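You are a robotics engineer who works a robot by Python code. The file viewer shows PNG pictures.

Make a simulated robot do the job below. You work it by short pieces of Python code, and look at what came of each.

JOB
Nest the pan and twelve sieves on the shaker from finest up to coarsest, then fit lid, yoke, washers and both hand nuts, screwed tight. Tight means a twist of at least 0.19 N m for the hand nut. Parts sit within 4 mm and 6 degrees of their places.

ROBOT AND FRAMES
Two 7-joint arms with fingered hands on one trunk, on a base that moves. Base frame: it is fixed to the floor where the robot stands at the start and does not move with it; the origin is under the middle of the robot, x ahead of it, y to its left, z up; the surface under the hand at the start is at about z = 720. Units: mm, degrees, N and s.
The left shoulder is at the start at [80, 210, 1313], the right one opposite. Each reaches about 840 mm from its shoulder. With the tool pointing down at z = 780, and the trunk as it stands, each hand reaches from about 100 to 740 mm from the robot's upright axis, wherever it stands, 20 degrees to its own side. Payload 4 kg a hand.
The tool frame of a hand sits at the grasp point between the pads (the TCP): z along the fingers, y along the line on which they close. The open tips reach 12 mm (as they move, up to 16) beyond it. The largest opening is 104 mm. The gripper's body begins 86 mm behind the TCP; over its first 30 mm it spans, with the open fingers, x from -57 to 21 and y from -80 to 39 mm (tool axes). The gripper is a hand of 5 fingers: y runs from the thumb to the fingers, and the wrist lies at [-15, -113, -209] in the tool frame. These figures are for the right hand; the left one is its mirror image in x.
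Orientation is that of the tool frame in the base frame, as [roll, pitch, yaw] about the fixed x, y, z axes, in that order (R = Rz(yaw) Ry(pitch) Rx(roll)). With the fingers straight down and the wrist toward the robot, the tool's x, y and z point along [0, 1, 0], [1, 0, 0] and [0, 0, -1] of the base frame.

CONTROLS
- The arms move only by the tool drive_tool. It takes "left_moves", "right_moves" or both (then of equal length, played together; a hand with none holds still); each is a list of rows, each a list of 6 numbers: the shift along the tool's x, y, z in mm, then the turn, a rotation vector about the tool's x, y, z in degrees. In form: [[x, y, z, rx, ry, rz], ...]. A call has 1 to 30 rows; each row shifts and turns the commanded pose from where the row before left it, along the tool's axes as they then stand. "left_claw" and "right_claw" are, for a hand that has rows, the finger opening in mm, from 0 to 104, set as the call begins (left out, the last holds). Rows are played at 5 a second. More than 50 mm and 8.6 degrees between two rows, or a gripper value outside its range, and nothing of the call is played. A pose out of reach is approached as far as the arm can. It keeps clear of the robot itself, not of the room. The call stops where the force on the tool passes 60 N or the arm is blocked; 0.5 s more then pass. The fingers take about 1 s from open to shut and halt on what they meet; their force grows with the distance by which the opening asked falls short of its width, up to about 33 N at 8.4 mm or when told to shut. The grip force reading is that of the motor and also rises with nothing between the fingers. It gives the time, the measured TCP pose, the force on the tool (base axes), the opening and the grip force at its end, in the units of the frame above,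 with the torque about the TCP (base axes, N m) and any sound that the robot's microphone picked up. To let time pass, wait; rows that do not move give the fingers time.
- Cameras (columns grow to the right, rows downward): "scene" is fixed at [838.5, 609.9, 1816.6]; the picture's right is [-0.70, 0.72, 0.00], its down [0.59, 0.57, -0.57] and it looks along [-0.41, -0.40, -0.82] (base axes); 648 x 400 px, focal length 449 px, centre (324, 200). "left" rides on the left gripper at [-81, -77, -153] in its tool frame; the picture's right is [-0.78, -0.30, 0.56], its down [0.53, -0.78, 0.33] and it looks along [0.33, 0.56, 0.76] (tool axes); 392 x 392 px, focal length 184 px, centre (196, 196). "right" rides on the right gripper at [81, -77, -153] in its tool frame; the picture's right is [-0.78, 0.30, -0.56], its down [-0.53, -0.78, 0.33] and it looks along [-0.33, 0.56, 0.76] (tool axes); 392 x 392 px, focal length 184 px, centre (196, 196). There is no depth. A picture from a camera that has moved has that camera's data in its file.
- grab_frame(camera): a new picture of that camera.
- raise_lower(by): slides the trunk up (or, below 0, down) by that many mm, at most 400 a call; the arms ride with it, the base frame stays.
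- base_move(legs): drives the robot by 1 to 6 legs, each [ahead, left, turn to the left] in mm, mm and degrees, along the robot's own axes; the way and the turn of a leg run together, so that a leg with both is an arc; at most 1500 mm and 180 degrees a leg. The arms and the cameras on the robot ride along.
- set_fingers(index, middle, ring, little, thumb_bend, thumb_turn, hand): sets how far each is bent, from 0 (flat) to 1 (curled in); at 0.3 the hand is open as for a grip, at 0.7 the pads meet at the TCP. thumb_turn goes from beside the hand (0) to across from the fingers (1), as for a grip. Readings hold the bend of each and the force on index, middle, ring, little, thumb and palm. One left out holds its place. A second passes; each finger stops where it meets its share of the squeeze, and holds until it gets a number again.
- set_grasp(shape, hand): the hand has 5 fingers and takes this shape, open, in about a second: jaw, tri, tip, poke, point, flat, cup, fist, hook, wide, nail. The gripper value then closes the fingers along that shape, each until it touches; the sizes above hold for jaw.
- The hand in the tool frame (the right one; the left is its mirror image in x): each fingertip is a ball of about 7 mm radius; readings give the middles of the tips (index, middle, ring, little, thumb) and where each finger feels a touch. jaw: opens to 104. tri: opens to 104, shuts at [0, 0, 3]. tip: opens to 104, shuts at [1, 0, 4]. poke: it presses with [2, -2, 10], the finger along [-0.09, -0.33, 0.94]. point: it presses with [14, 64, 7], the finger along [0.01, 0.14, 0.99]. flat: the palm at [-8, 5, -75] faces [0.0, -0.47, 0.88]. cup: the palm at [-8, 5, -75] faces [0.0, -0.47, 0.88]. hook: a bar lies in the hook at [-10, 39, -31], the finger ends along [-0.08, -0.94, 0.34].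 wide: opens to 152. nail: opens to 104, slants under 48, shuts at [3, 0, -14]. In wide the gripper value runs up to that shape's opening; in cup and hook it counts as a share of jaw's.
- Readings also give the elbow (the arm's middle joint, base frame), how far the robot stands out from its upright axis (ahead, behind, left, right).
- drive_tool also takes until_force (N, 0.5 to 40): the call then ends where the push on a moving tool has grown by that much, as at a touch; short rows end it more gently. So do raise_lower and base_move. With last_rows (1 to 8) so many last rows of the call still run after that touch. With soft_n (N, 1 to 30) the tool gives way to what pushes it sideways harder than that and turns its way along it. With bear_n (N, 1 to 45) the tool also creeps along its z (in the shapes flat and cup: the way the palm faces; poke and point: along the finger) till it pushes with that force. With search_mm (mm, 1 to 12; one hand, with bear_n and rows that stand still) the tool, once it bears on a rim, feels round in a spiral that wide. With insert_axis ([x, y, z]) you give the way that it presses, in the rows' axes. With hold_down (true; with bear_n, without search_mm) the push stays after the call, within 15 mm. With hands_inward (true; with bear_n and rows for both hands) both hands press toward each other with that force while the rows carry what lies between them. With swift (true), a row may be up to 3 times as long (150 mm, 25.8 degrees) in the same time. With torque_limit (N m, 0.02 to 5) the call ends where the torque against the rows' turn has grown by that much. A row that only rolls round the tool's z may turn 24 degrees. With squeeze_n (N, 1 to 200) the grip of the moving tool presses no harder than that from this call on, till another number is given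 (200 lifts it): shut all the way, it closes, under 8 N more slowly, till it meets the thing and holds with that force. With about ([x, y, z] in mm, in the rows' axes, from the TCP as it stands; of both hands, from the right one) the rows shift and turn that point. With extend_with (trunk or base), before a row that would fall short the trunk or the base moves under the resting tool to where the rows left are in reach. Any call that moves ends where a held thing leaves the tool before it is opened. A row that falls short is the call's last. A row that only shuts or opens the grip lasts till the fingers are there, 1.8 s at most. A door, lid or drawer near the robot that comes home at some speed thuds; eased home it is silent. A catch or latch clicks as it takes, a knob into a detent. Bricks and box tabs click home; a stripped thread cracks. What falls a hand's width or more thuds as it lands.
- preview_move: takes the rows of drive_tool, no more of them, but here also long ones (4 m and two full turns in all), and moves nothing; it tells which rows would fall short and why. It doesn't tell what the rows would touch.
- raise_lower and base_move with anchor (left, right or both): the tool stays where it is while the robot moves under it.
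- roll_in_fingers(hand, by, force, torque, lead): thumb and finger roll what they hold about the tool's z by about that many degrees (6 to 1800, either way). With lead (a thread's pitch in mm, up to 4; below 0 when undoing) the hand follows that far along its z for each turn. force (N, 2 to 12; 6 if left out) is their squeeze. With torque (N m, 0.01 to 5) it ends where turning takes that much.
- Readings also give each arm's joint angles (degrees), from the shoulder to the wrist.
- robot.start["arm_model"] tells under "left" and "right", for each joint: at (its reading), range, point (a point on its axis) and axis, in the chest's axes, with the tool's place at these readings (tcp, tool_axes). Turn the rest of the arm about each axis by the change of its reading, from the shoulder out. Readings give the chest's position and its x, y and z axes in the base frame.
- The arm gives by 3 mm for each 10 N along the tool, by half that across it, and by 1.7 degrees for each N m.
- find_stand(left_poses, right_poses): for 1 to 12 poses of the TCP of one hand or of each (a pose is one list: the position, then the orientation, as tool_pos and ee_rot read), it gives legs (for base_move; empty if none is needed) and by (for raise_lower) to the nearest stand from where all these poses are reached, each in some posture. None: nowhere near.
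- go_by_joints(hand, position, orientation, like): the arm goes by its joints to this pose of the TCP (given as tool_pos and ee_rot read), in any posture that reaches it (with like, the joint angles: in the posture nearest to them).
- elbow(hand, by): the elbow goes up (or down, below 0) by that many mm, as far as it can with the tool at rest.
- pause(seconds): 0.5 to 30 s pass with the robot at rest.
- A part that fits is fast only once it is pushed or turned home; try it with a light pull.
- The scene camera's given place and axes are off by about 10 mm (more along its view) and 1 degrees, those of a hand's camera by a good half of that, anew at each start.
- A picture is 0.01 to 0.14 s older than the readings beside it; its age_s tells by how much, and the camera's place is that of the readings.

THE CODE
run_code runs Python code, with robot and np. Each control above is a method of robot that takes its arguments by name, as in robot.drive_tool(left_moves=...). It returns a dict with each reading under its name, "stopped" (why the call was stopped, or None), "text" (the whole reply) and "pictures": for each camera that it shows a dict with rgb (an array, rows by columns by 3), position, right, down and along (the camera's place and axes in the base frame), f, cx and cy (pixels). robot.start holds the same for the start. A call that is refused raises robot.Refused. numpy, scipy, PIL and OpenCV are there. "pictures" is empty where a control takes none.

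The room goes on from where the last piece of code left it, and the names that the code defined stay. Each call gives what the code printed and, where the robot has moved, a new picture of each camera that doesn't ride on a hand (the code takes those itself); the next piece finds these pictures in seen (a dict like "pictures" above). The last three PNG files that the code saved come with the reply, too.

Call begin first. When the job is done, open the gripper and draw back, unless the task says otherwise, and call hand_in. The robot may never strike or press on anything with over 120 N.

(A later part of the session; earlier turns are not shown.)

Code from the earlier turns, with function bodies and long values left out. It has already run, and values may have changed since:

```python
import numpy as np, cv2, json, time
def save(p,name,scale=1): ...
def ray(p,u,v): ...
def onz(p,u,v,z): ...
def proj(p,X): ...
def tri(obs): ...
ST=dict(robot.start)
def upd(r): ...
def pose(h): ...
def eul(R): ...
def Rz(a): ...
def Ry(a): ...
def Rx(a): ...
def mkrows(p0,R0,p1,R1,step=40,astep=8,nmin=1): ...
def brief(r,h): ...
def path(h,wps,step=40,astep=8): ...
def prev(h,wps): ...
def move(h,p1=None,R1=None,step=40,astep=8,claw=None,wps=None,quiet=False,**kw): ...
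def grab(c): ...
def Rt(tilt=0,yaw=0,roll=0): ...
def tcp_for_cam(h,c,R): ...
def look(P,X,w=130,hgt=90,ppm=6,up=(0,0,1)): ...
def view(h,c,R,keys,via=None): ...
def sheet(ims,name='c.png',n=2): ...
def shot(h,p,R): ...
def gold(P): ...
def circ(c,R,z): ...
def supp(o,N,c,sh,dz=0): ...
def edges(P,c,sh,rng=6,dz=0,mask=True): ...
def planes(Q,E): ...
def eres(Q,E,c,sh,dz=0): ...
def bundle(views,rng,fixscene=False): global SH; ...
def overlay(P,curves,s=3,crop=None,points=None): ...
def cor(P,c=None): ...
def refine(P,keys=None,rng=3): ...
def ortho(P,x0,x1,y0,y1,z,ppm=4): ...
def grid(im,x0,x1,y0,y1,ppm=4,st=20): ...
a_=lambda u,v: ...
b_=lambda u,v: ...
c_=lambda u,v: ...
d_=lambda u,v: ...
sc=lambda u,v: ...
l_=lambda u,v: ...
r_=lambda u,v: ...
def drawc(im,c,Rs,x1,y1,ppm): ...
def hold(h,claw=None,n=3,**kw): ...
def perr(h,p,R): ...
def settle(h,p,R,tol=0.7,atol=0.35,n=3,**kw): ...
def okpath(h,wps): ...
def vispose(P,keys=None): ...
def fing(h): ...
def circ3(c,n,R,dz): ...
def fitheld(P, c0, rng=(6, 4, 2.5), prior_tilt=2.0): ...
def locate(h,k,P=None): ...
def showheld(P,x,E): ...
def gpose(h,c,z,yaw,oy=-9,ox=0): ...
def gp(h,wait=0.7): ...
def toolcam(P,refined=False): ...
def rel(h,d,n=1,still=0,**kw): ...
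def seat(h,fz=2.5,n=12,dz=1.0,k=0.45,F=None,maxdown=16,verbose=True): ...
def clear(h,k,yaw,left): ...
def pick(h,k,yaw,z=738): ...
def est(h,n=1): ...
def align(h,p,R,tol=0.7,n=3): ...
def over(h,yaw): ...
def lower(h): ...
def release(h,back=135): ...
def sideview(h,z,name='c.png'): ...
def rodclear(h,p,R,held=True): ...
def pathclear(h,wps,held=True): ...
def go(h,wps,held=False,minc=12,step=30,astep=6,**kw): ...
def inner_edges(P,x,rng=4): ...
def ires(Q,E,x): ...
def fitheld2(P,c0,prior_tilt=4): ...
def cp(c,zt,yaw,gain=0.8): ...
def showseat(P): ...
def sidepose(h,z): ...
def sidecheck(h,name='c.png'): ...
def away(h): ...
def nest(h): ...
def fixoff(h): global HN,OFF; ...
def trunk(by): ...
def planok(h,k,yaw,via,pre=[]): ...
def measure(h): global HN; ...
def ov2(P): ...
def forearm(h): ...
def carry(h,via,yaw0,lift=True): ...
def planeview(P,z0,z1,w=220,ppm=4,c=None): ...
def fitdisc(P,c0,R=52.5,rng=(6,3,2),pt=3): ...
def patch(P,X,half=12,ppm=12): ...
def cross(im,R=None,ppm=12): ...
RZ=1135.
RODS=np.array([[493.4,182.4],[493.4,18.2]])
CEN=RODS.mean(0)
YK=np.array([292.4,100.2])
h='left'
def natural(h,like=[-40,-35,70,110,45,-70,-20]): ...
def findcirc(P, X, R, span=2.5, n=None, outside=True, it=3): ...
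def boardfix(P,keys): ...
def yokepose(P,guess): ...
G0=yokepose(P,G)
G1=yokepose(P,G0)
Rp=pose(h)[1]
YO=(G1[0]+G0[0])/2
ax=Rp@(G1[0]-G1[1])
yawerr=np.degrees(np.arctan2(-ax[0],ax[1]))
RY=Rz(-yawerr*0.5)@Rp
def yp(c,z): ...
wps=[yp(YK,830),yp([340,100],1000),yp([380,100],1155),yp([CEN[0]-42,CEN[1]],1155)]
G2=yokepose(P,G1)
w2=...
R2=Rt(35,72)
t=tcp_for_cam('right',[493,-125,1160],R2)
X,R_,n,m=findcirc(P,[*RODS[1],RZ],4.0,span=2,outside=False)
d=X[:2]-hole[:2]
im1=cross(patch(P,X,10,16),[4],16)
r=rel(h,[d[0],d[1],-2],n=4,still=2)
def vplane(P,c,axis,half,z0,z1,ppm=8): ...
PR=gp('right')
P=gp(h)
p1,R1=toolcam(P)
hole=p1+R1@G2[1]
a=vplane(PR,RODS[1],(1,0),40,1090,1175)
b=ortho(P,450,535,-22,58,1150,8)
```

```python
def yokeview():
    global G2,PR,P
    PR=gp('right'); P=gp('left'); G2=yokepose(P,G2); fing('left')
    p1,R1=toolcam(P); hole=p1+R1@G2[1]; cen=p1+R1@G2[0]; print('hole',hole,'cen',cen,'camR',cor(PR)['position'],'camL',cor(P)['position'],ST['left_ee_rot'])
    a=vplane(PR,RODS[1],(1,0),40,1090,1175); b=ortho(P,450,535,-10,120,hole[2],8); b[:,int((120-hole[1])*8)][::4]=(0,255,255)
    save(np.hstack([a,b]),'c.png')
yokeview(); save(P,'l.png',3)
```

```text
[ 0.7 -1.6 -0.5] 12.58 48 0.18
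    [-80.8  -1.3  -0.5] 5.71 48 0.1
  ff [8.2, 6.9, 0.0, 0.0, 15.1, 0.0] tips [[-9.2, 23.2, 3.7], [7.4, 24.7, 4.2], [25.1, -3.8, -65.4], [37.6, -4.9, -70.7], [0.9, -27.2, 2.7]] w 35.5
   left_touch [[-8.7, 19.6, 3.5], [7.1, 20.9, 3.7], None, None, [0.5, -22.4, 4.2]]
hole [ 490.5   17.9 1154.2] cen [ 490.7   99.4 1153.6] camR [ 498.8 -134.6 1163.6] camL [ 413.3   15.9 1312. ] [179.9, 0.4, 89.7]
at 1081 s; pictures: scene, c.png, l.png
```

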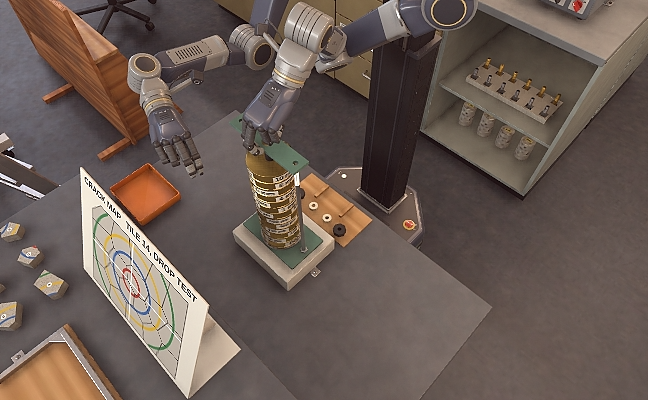

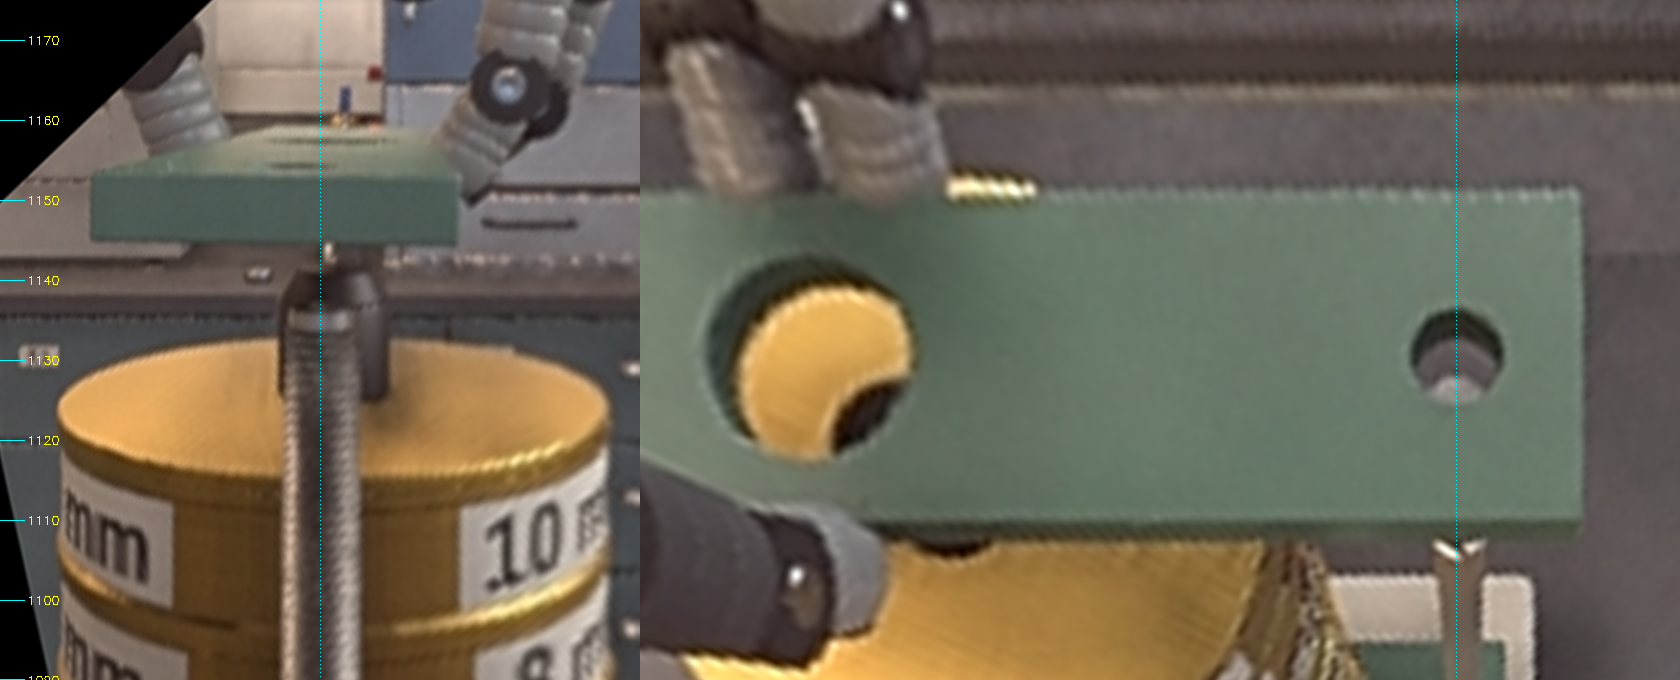

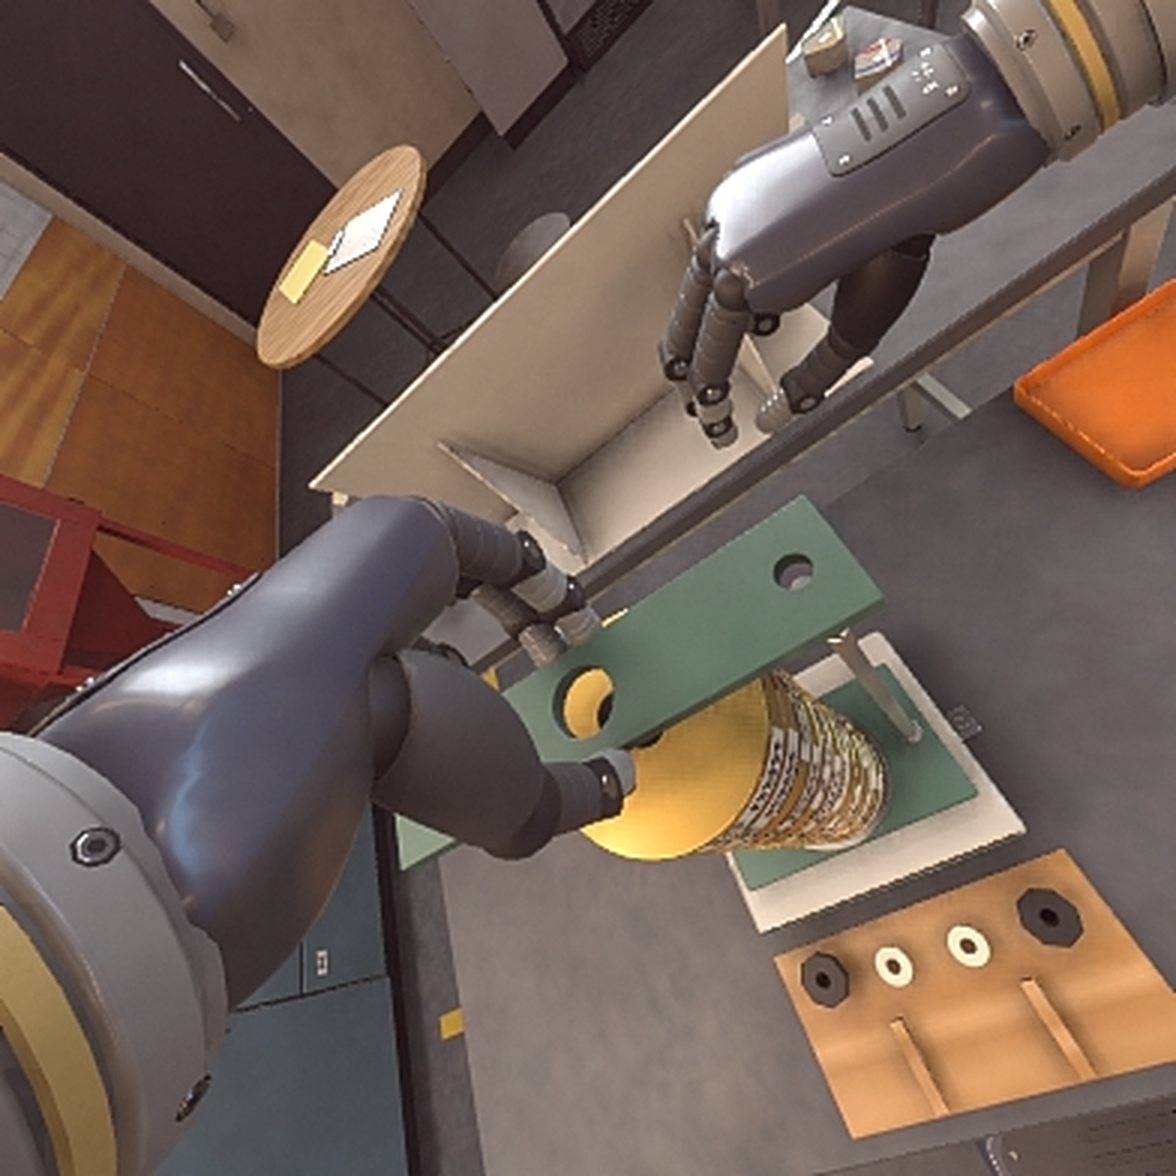

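```python
def series(n=8):
    for i in range(n):
        r=upd(robot.pause(seconds=0.5)); P=grab('left'); P['cam']='left'; p1,R1=toolcam(P)
        X,R_,nn,m=findcirc(P,p1+R1@G2[1],5.72,span=4,n=R1@[0,0,-1.]); C=findcirc(P,p1+R1@G2[0],12.6,n=R1@[0,0,-1.])[0]
        print(r['time'],R1.T@(X-p1),R_,R1.T@(C-p1),r['left_finger forces'],r['left_gripper_width'],r['left_grip_force'])
series(10)
```

```text
1081.6 [-80.8  -1.3  -0.5] 5.73 [ 0.7 -1.6 -0.5] [8.2, 6.9, 0.0, 0.0, 15.0, 0.0] 35.5 16.3
1082.1 [-80.8  -1.3  -0.5] 5.71 [ 0.8 -1.6 -0.5] [8.2, 6.8, 0.0, 0.1, 15.1, 0.0] 35.5 16.3
1082.6 [-80.8  -1.3  -0.5] 5.7 [ 0.7 -1.6 -0.5] [8.1, 7.0, 0.0, 0.0, 15.0, 0.0] 35.5 15.8
1083.1 [-80.8  -1.3  -0.5] 5.71 [ 0.7 -1.6 -0.5] [8.3, 6.8, 0.1, 0.0, 15.1, 0.0] 35.5 16.6
1083.6 [-80.8  -1.3  -0.5] 5.72 [ 0.7 -1.5 -0.5] [8.2, 6.9, 0.0, 0.0, 15.1, 0.1] 35.5 16.5
1084.1 [-80.8  -1.3  -0.5] 5.71 [ 0.7 -1.6 -0.5] [8.2, 6.9, 0.0, 0.1, 15.0, 0.0] 35.5 15.6
1084.6 [-80.8  -1.3  -0.5] 5.71 [ 0.7 -1.6 -0.5] [8.2, 6.9, 0.0, 0.1, 15.1, 0.2] 35.5 16.3
1085.1 [-80.8  -1.3  -0.5] 5.71 [ 0.7 -1.6 -0.5] [8.2, 6.9, 0.1, 0.0, 15.1, 0.0] 35.5 16.8
1085.7 [-80.8  -1.3  -0.5] 5.72 [ 0.7 -1.6 -0.5] [8.2, 6.8, 0.0, 0.0, 15.1, 0.0] 35.5 16.2
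1086.2 [-80.8  -1.3  -0.5] 5.71 [ 0.7 -1.6 -0.5] [8.2, 6.9, 0.0, 0.1, 15.0, 0.1] 35.5 15.6
at 1086 s; pictures: scene
```

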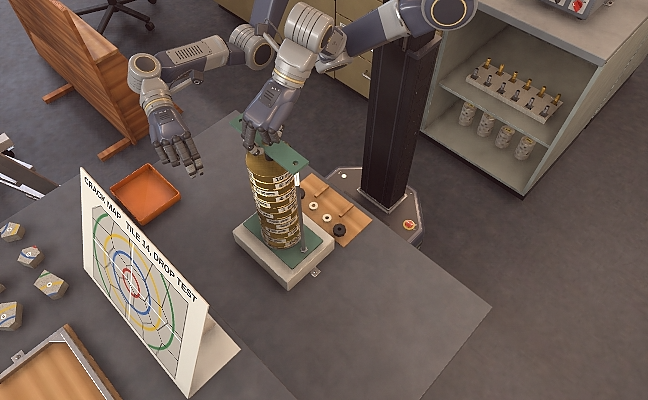

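```python
yokeview()
a=vplane(PR,RODS[1],(1,0),35,1125,1170,ppm=16); save(a,'d.png')
save(cv2.resize(PR['rgb'][20:160,20:160],None,fx=7,fy=7,interpolation=cv2.INTER_CUBIC),'r.png')
```

```text
[ 1.1 -1.5 -0.5] 12.56 48 0.15
    [-80.4  -1.5  -0.5] 5.75 48 0.07
  ff [7.7, 7.7, 0.0, 0.0, 15.4, 0.0] tips [[-9.2, 23.2, 3.7], [9.4, 24.7, 3.9], [25.1, -3.8, -65.4], [37.6, -4.9, -70.7], [0.9, -27.2, 2.7]] w 35.8
   left_touch [[-9.0, 19.9, 4.3], [9.0, 20.2, 3.9], None, None, [-1.1, -21.9, 3.6]]
hole [ 490.3   18.3 1154.2] cen [ 490.7   99.8 1153.6] camR [ 498.8 -134.6 1163.6] camL [ 413.3   15.9 1312. ] [179.9, 0.4, 89.7]
at 1088 s; pictures: scene, c.png, d.png, r.png
```

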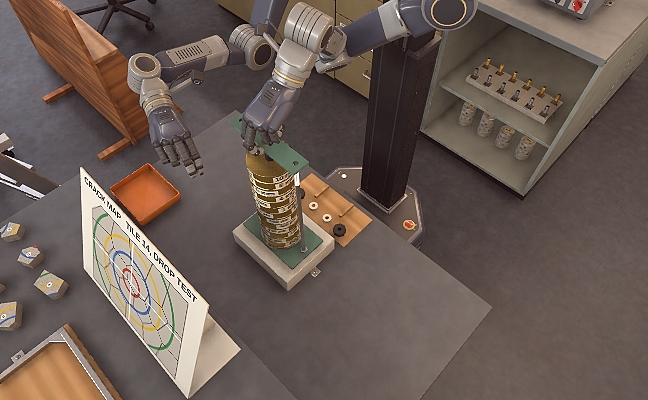

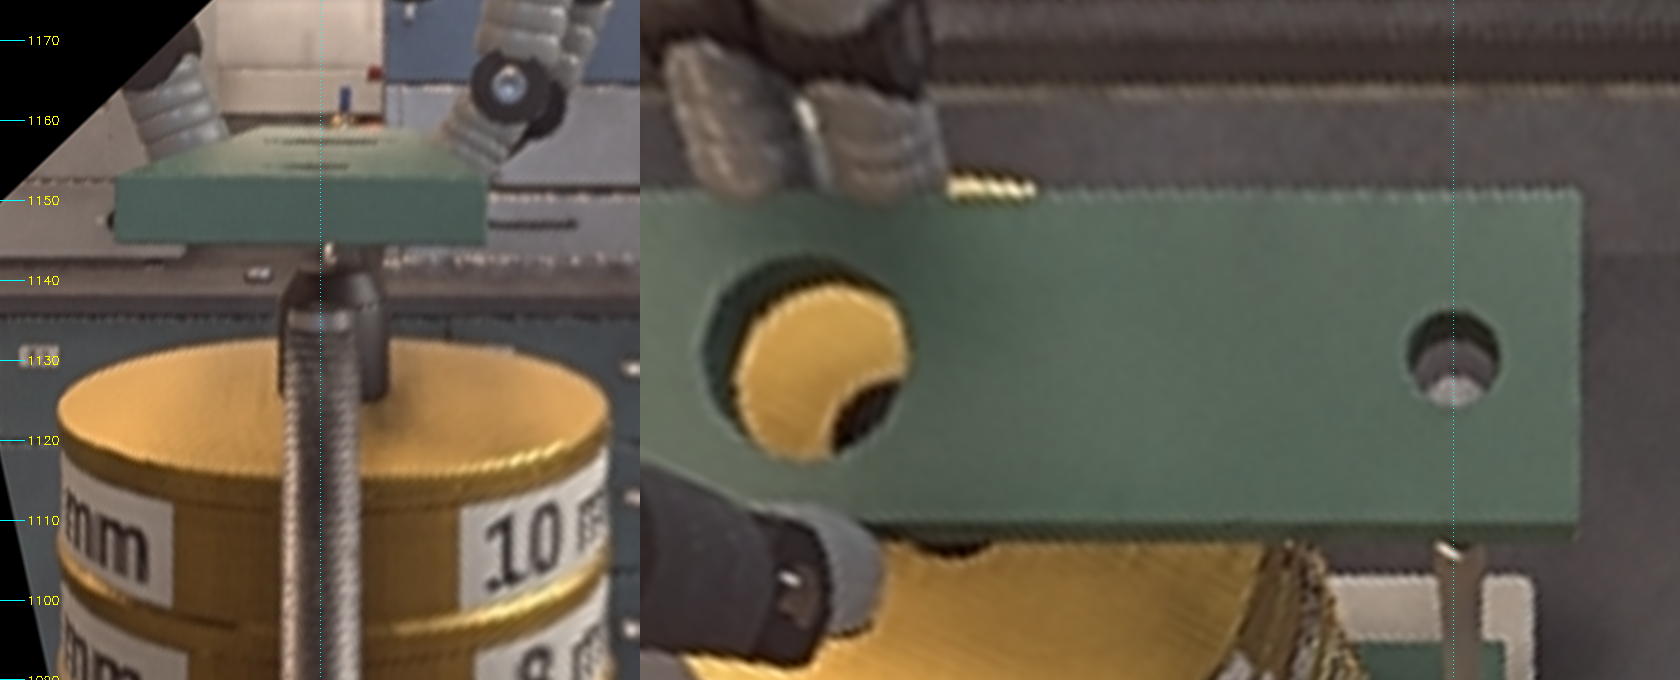

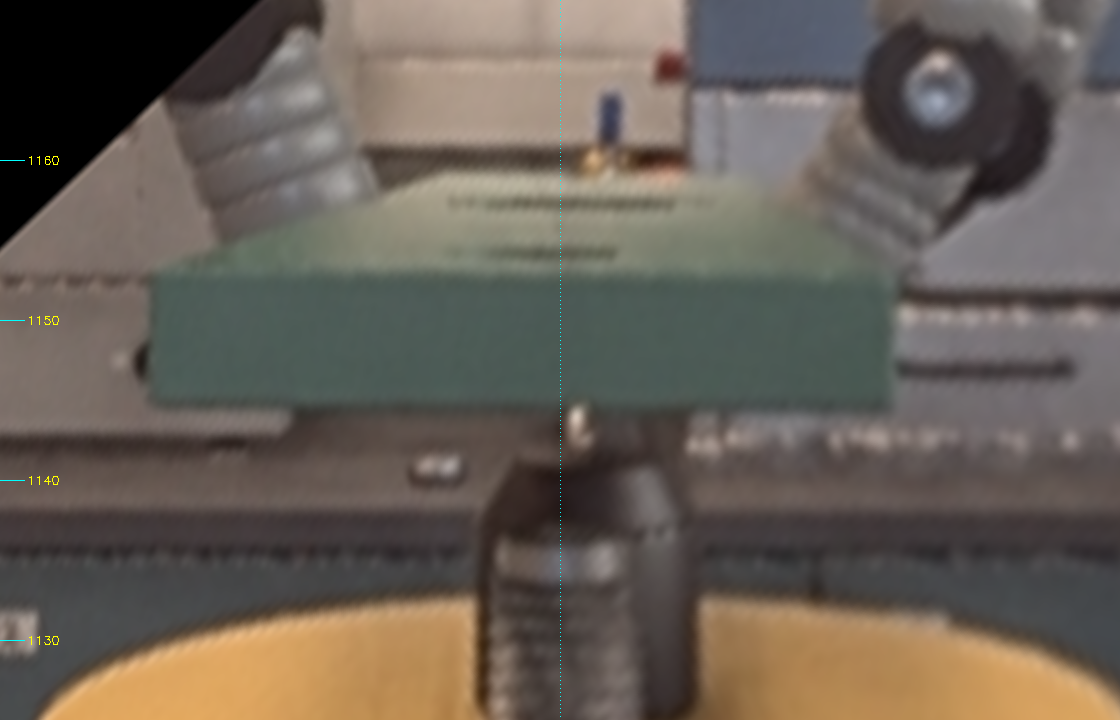

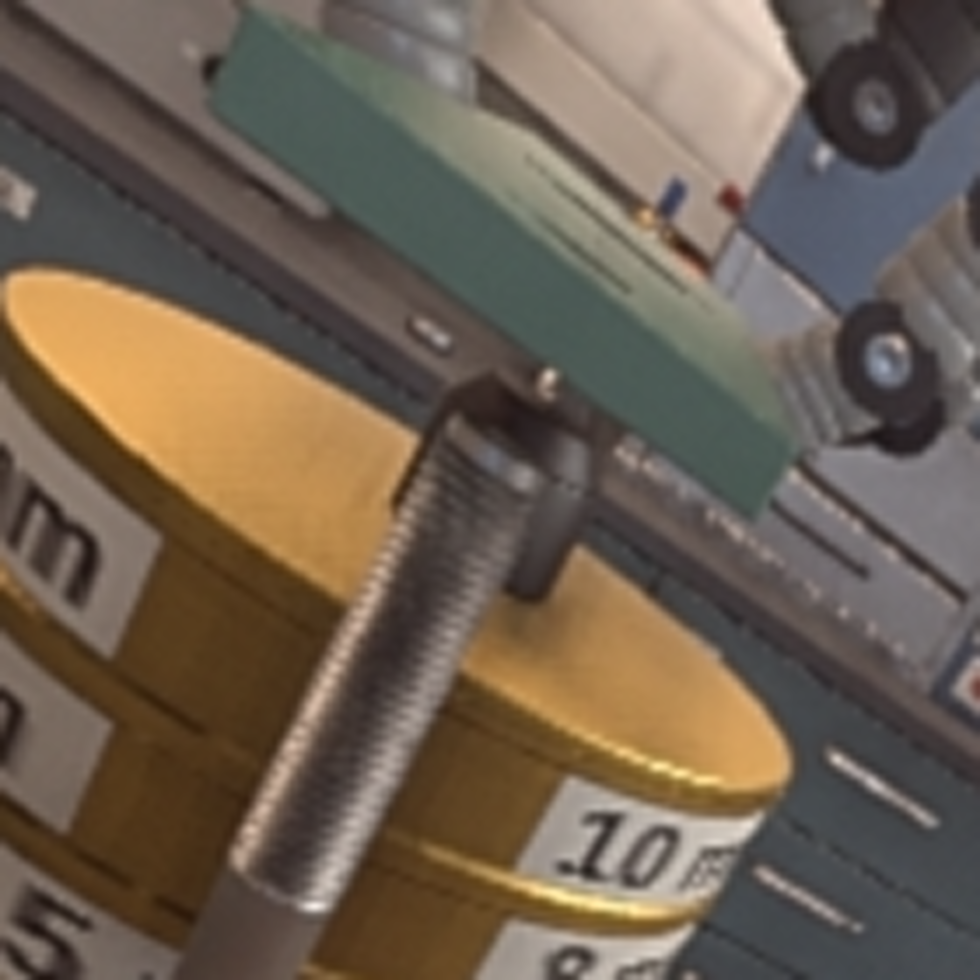

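```python
r=rel(h,[1.8,0,-6.5],n=3,still=2); brief(r,h)
yokeview()
a=vplane(PR,RODS[1],(1,0),35,1125,1170,ppm=16); save(a,'d.png')
```

```text
left t 1088.8 stop: None pos [494.1, 98.1, 1146.7] rot [179.9, 0.4, 89.7] F [-0.8, 0.7, -1.9] T [-0.02, 0.0, -0.01] w 35.8 gf 16.0
    [ 1.1 -1.5 -0.5] 12.52 48 0.13
    [-80.4  -1.5  -0.5] 5.74 48 0.09
  ff [7.6, 7.8, 0.0, 0.0, 15.3, 0.1] tips [[-9.2, 23.2, 3.7], [9.4, 24.7, 3.9], [25.1, -3.8, -65.4], [37.6, -4.9, -70.7], [0.9, -27.2, 2.7]] w 35.8
   left_touch [[-9.3, 20.3, 3.5], [9.0, 20.2, 4.3], None, None, [0.0, -22.0, 2.5]]
hole [ 493.7   18.3 1149. ] cen [ 494.1   99.8 1148.4] camR [ 498.8 -134.6 1163.6] camL [ 416.6   16.1 1306.8] [179.9, 0.4, 89.7]
at 1090 s; pictures: scene, c.png, d.png
```

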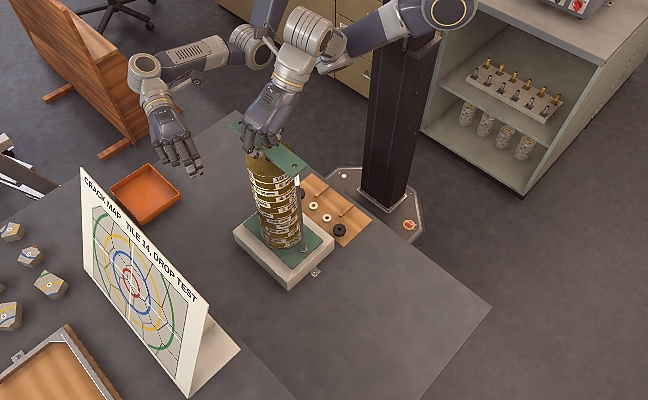

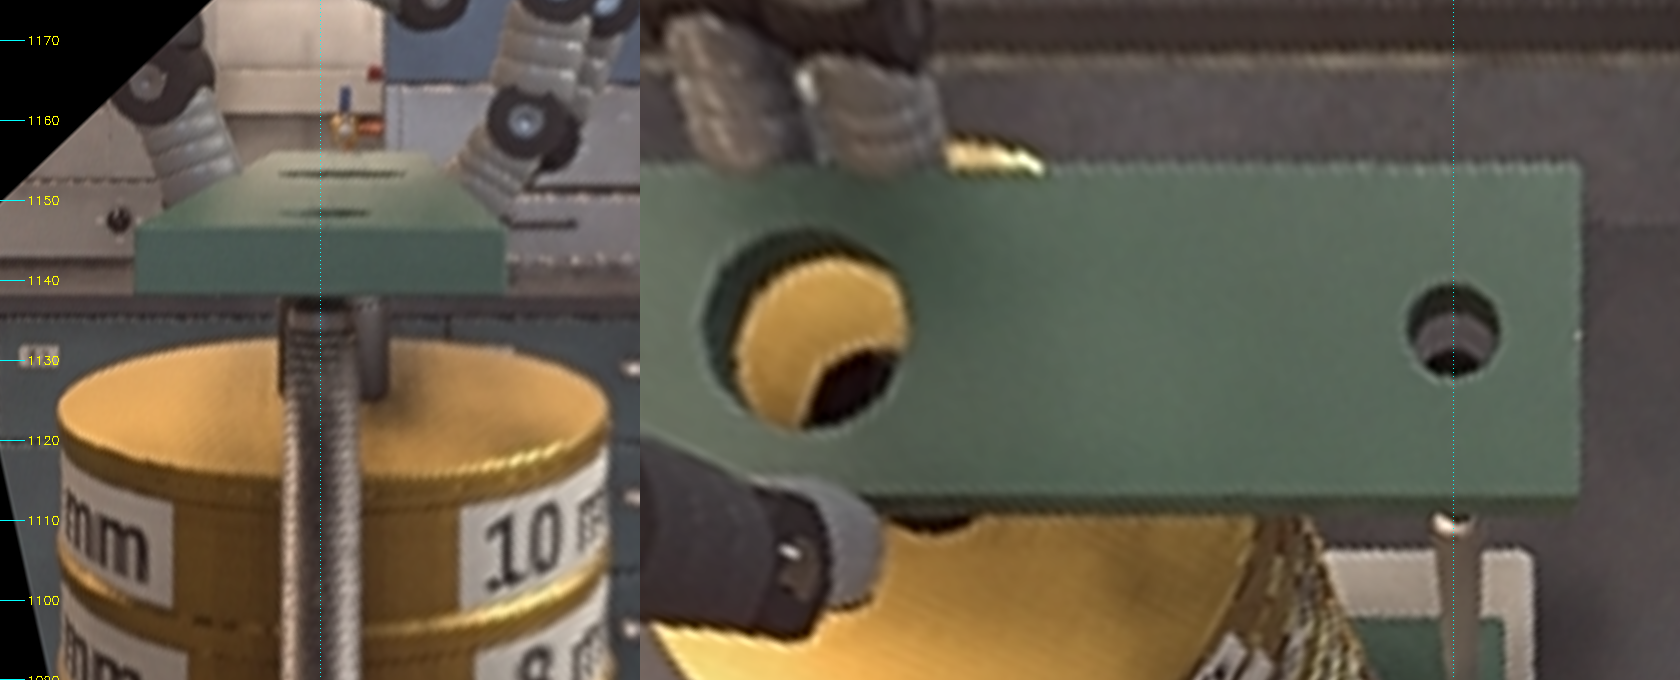

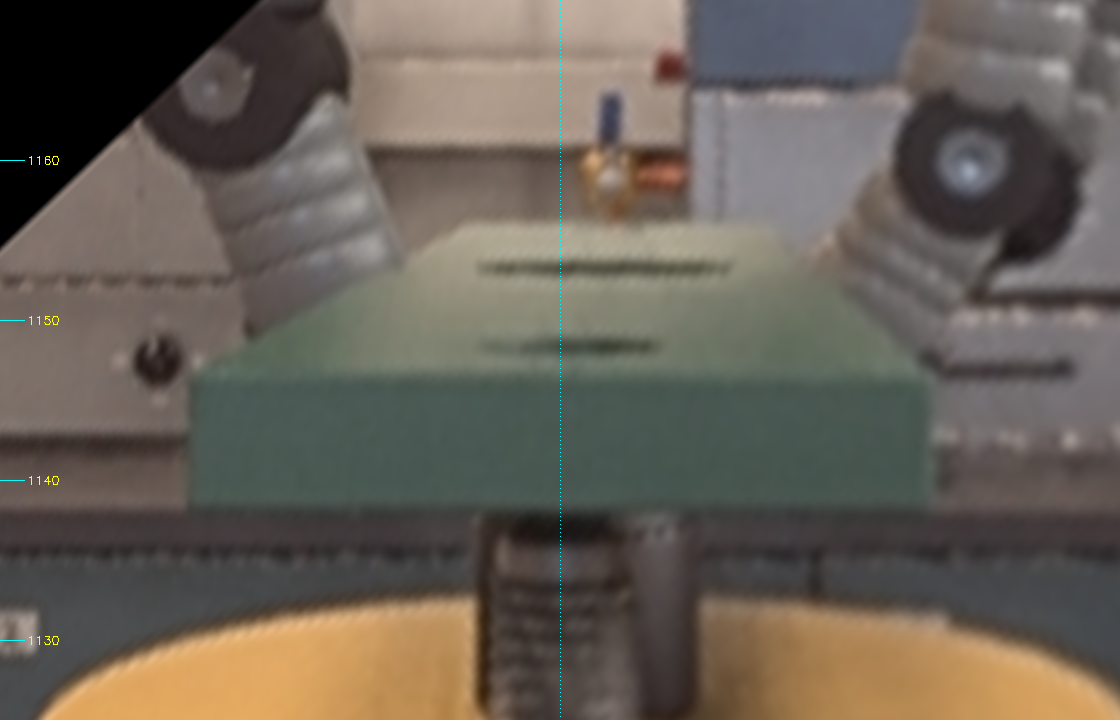

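```python
rel(h,[-0.3,0,-1.5],still=2)
for i in range(8):
    r=rel(h,[0,0,-1.5],still=4); F=np.array(r[h+'_mean force']); print(r[h+'_tool_pos'],F,r[h+'_torque'],r[h+'_finger forces'])
    if F[2]>0.3 or r['stopped']: break
yokeview()
```

```text
[494.0, 99.1, 1145.2] [ 0.1  0.1 -1.6] [0.01, -0.01, -0.03] [7.5, 7.4, 0.0, 0.1, 14.9, 0.0]
[493.4, 97.8, 1142.1] [ 0.  -0.1 -1.7] [-0.01, 0.0, 0.0] [7.5, 7.4, 0.0, 0.1, 14.9, 0.1]
[494.4, 99.2, 1141.6] [ 0.  -0.1 -1.6] [-0.01, 0.0, 0.0] [7.5, 7.4, 0.0, 0.0, 14.9, 0.1]
[493.4, 98.2, 1139.7] [ 0.1  0.1 -1.7] [0.0, -0.01, 0.02] [7.1, 7.9, 0.1, 0.1, 15.3, 0.0]
[492.9, 99.5, 1137.6] [ 0.1  0.3 -1.6] [0.01, 0.01, 0.02] [7.0, 7.9, 0.1, 0.0, 15.2, 0.1]
[493.6, 99.2, 1135.7] [ 0.1 -0.  -1.6] [0.03, -0.03, 0.01] [7.5, 7.2, 0.0, 0.0, 14.6, 0.1]
[492.5, 98.4, 1135.1] [-0.   0.1 -1.5] [0.02, 0.0, 0.02] [7.5, 7.3, 0.0, 0.0, 14.7, 0.0]
[493.4, 99.2, 1132.8] [-0.5  0.3 -1.2] [0.0, 0.03, 0.03] [7.5, 7.0, 0.1, 0.0, 14.9, 0.1]
    [ 1.2 -1.7 -0.5] 12.59 48 0.11
    [-80.4  -2.   -0.5] 5.62 48 0.21
  ff [7.4, 7.0, 0.0, 0.1, 15.0, 0.0] tips [[-9.2, 23.2, 3.7], [8.5, 25.2, 4.0], [25.1, -3.8, -65.4], [37.6, -4.9, -70.7], [-0.2, -27.1, 3.3]] w 34.8
   left_touch [[-9.2, 20.6, 4.0], [8.6, 20.7, 3.2], None, None, [-0.4, -21.4, 2.3]]
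hole [ 492.    17.2 1135.2] cen [ 492.8   98.7 1134.6] camR [ 498.7 -134.5 1163.6] camL [ 415.6   14.9 1293.1] [179.9, 0.4, 89.7]
at 1101 s; pictures: scene, c.png
```

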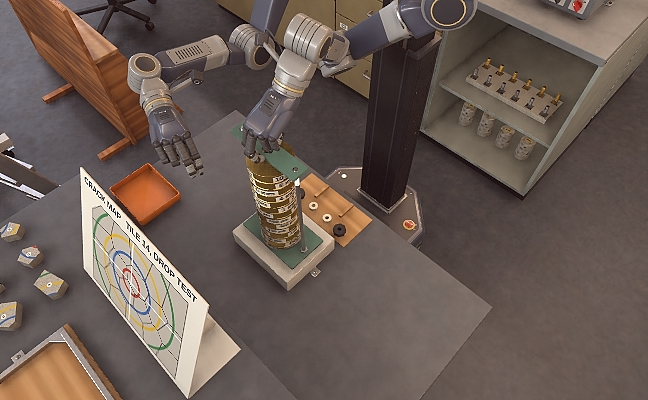

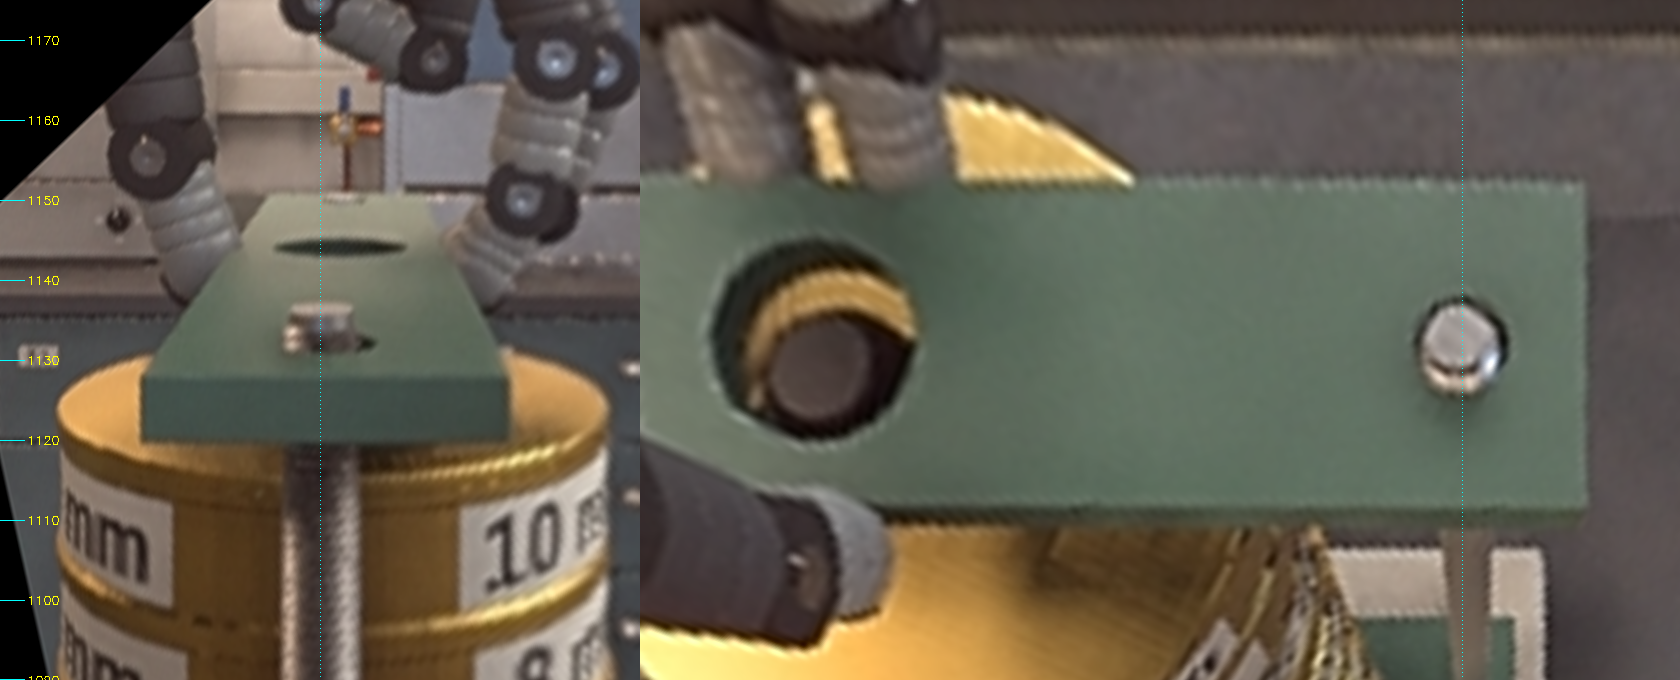

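```python
F=np.array([0,0.3,-1.4])
for i in range(14):
    lat=F[:2]*0.4 if np.linalg.norm(F[:2])>0.6 else np.zeros(2)
    r=rel(h,[lat[0],lat[1],-2 if i<7 else -1.3],still=4); F=np.array(r[h+'_mean force']); print(r[h+'_tool_pos'],F,r[h+'_torque'],r[h+'_finger forces'])
    if F[2]>1.0 or r['stopped']: break
PR=gp('right'); save(vplane(PR,RODS[1],(1,0),60,1080,1160,ppm=8),'c.png'); save(gp('left'),'l.png',3)
```

```text
[493.8, 98.4, 1130.3] [-0.3  0.1 -1.4] [0.0, 0.03, 0.0] [7.7, 7.1, 0.0, 0.1, 14.8, 0.0]
[493.3, 98.6, 1129.2] [-0.1  0.3 -1.4] [0.0, -0.01, 0.04] [7.4, 7.2, 0.0, 0.0, 14.6, 0.0]
[492.3, 98.9, 1129.0] [ 0.1  0.1 -1.5] [0.03, -0.03, 0.01] [7.9, 7.1, 0.0, 0.0, 14.8, 0.1]
[493.2, 98.1, 1125.4] [ 0.3  0.3 -1.8] [0.0, 0.0, 0.0] [8.3, 6.4, 0.0, 0.0, 15.0, 0.1]
[493.3, 98.6, 1122.8] [ 0.1 -0.1 -1.6] [0.0, 0.02, -0.03] [8.3, 6.5, 0.0, 0.1, 14.9, 0.1]
[493.4, 100.4, 1120.0] [-0.4 -0.1 -1.7] [0.01, 0.03, -0.02] [8.3, 7.1, 0.0, 0.0, 15.4, 0.0]
[493.4, 98.4, 1119.2] [-0.4  0.1 -1.4] [0.0, 0.01, 0.01] [8.2, 7.2, 0.1, 0.0, 15.5, 0.0]
[493.7, 99.0, 1117.0] [-0.2 -0.1 -1.4] [-0.02, 0.01, 0.01] [8.3, 6.9, 0.0, 0.1, 15.6, 0.0]
[493.9, 98.3, 1115.4] [-1.9 -0.  -1.1] [0.01, 0.02, 0.02] [7.7, 6.4, 0.0, 0.0, 15.7, 0.1]
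[493.3, 98.1, 1115.1] [-0.2  0.4  0.6] [0.0, -0.11, 0.02] [9.3, 8.1, 0.0, 0.0, 15.4, 0.1]
[493.4, 97.3, 1115.8] [0.9 0.3 3.1] [0.04, -0.01, 0.04] [7.8, 9.4, 0.1, 0.1, 17.4, 0.0]
at 1115 s; pictures: scene, c.png, l.png
```

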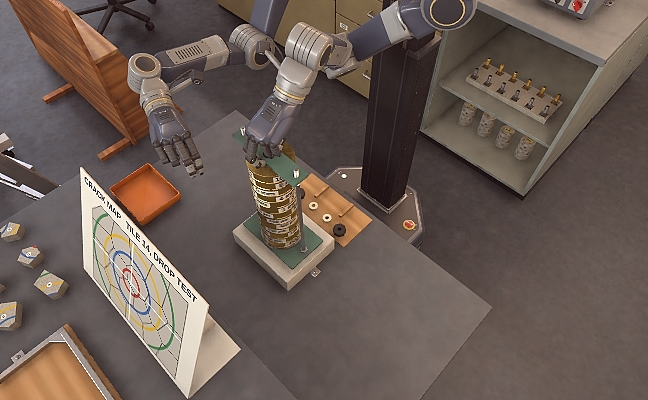

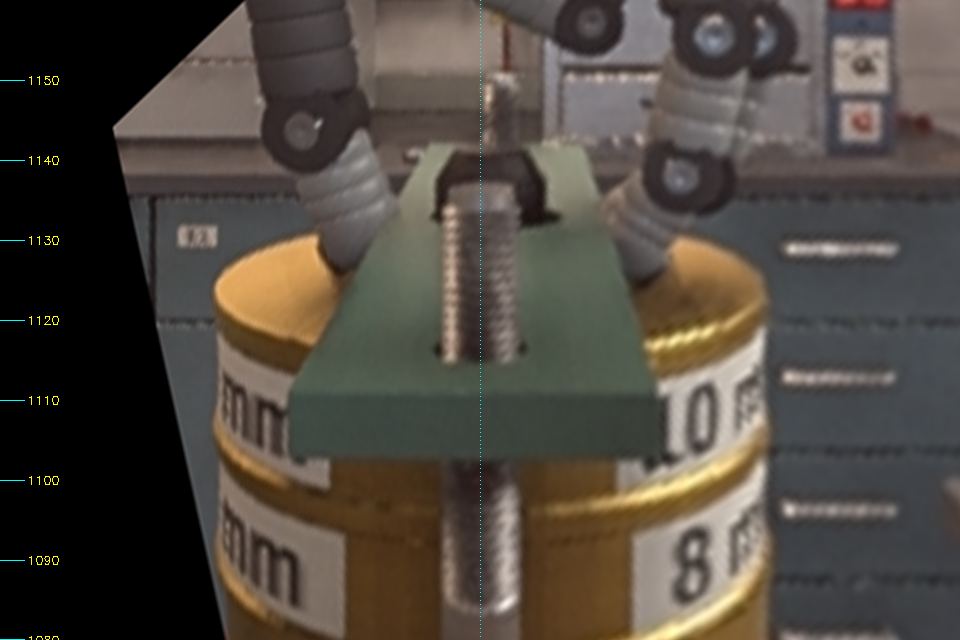

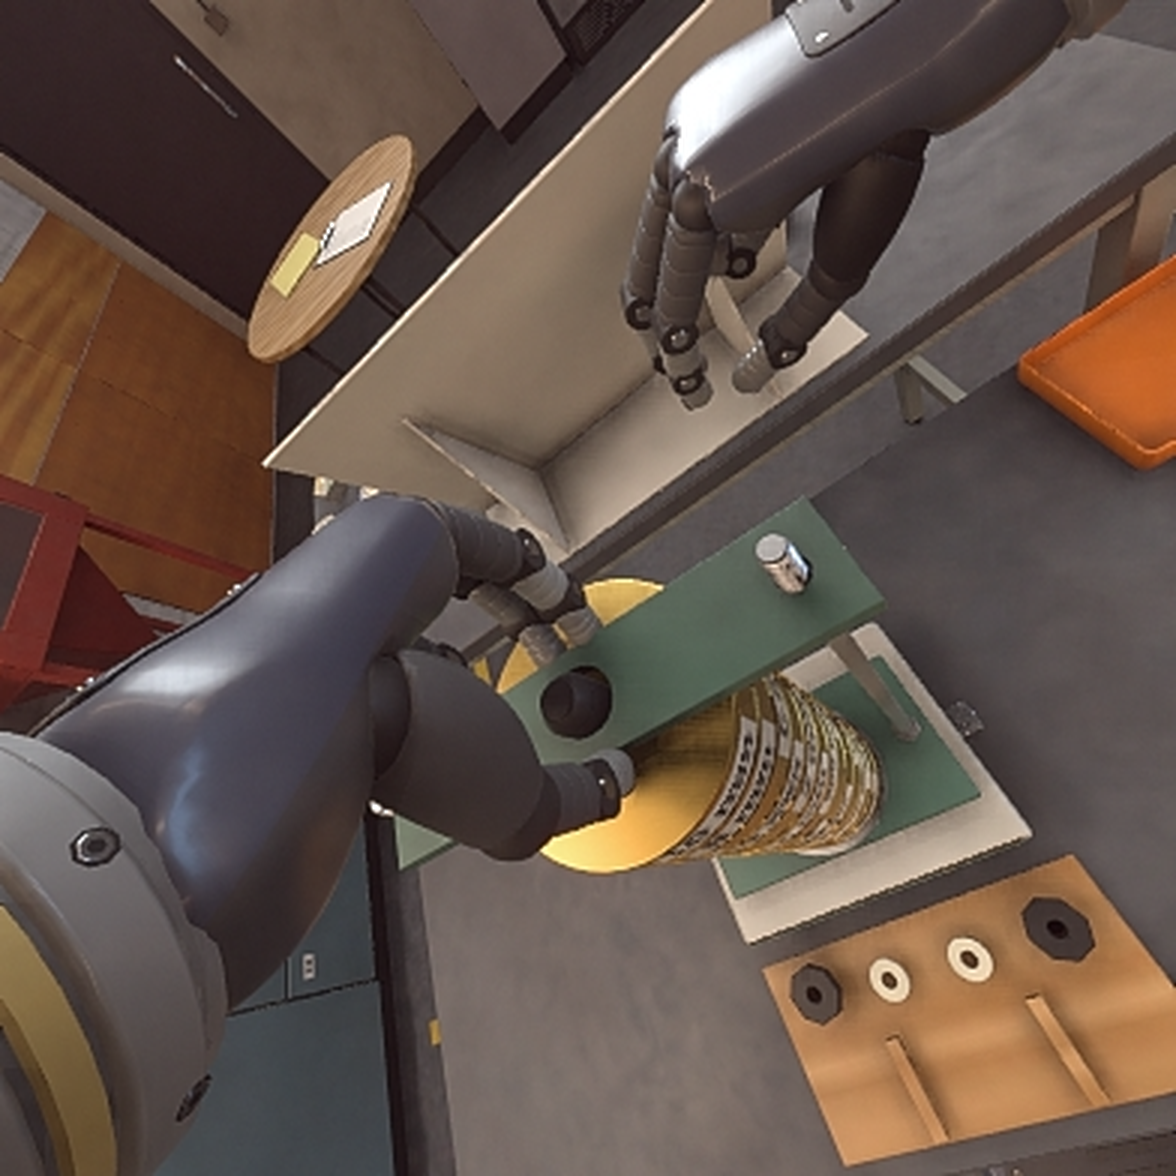

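```python
r=rel(h,[0,0,2.0],still=3); print(r[h+'_mean force'])
r=hold(h,58,n=6); brief(r,h); fing(h)
r=rel(h,[0,0,50],n=5,until_force=4); brief(r,h)
PR=gp('right'); save(vplane(PR,RODS[1],(1,0),60,1080,1160,ppm=8),'c.png'); P=gp('left'); save(P,'l.png',3)
print(ST['left_elbow'],ST['left_joint angles'])
```

```text
[0.06, 0.13, 1.97]
left t 1118.2 stop: None pos [493.6, 97.4, 1115.7] rot [179.9, 0.4, 89.7] F [-0.3, 0.8, 1.4] T [0.0, -0.03, -0.01] w 45.7 gf 0.0
  ff [0.8, 0.3, 0.0, 0.0, 0.2, 0.0] tips [[-8.3, 28.0, 3.4], [7.4, 31.1, 3.1], [24.4, -5.3, -57.8], [37.4, -7.5, -63.4], [-0.4, -29.6, 2.0]] w 45.7
   left_touch [[-13.5, 29.5, 12.0], None, None, None, None]
left t 1120.6 stop: None pos [493.0, 97.8, 1165.7] rot [180.0, 0.3, 89.6] F [-0.9, -0.3, 0.3] T [0.0, 0.02, -0.01] w 57.0 gf 0.1
[203.2, -8.4, 1164.4] [-57.3, 58.3, 50.6, 109.6, -45.9, -99.7, -21.9]
at 1122 s; pictures: scene, c.png, l.png
```

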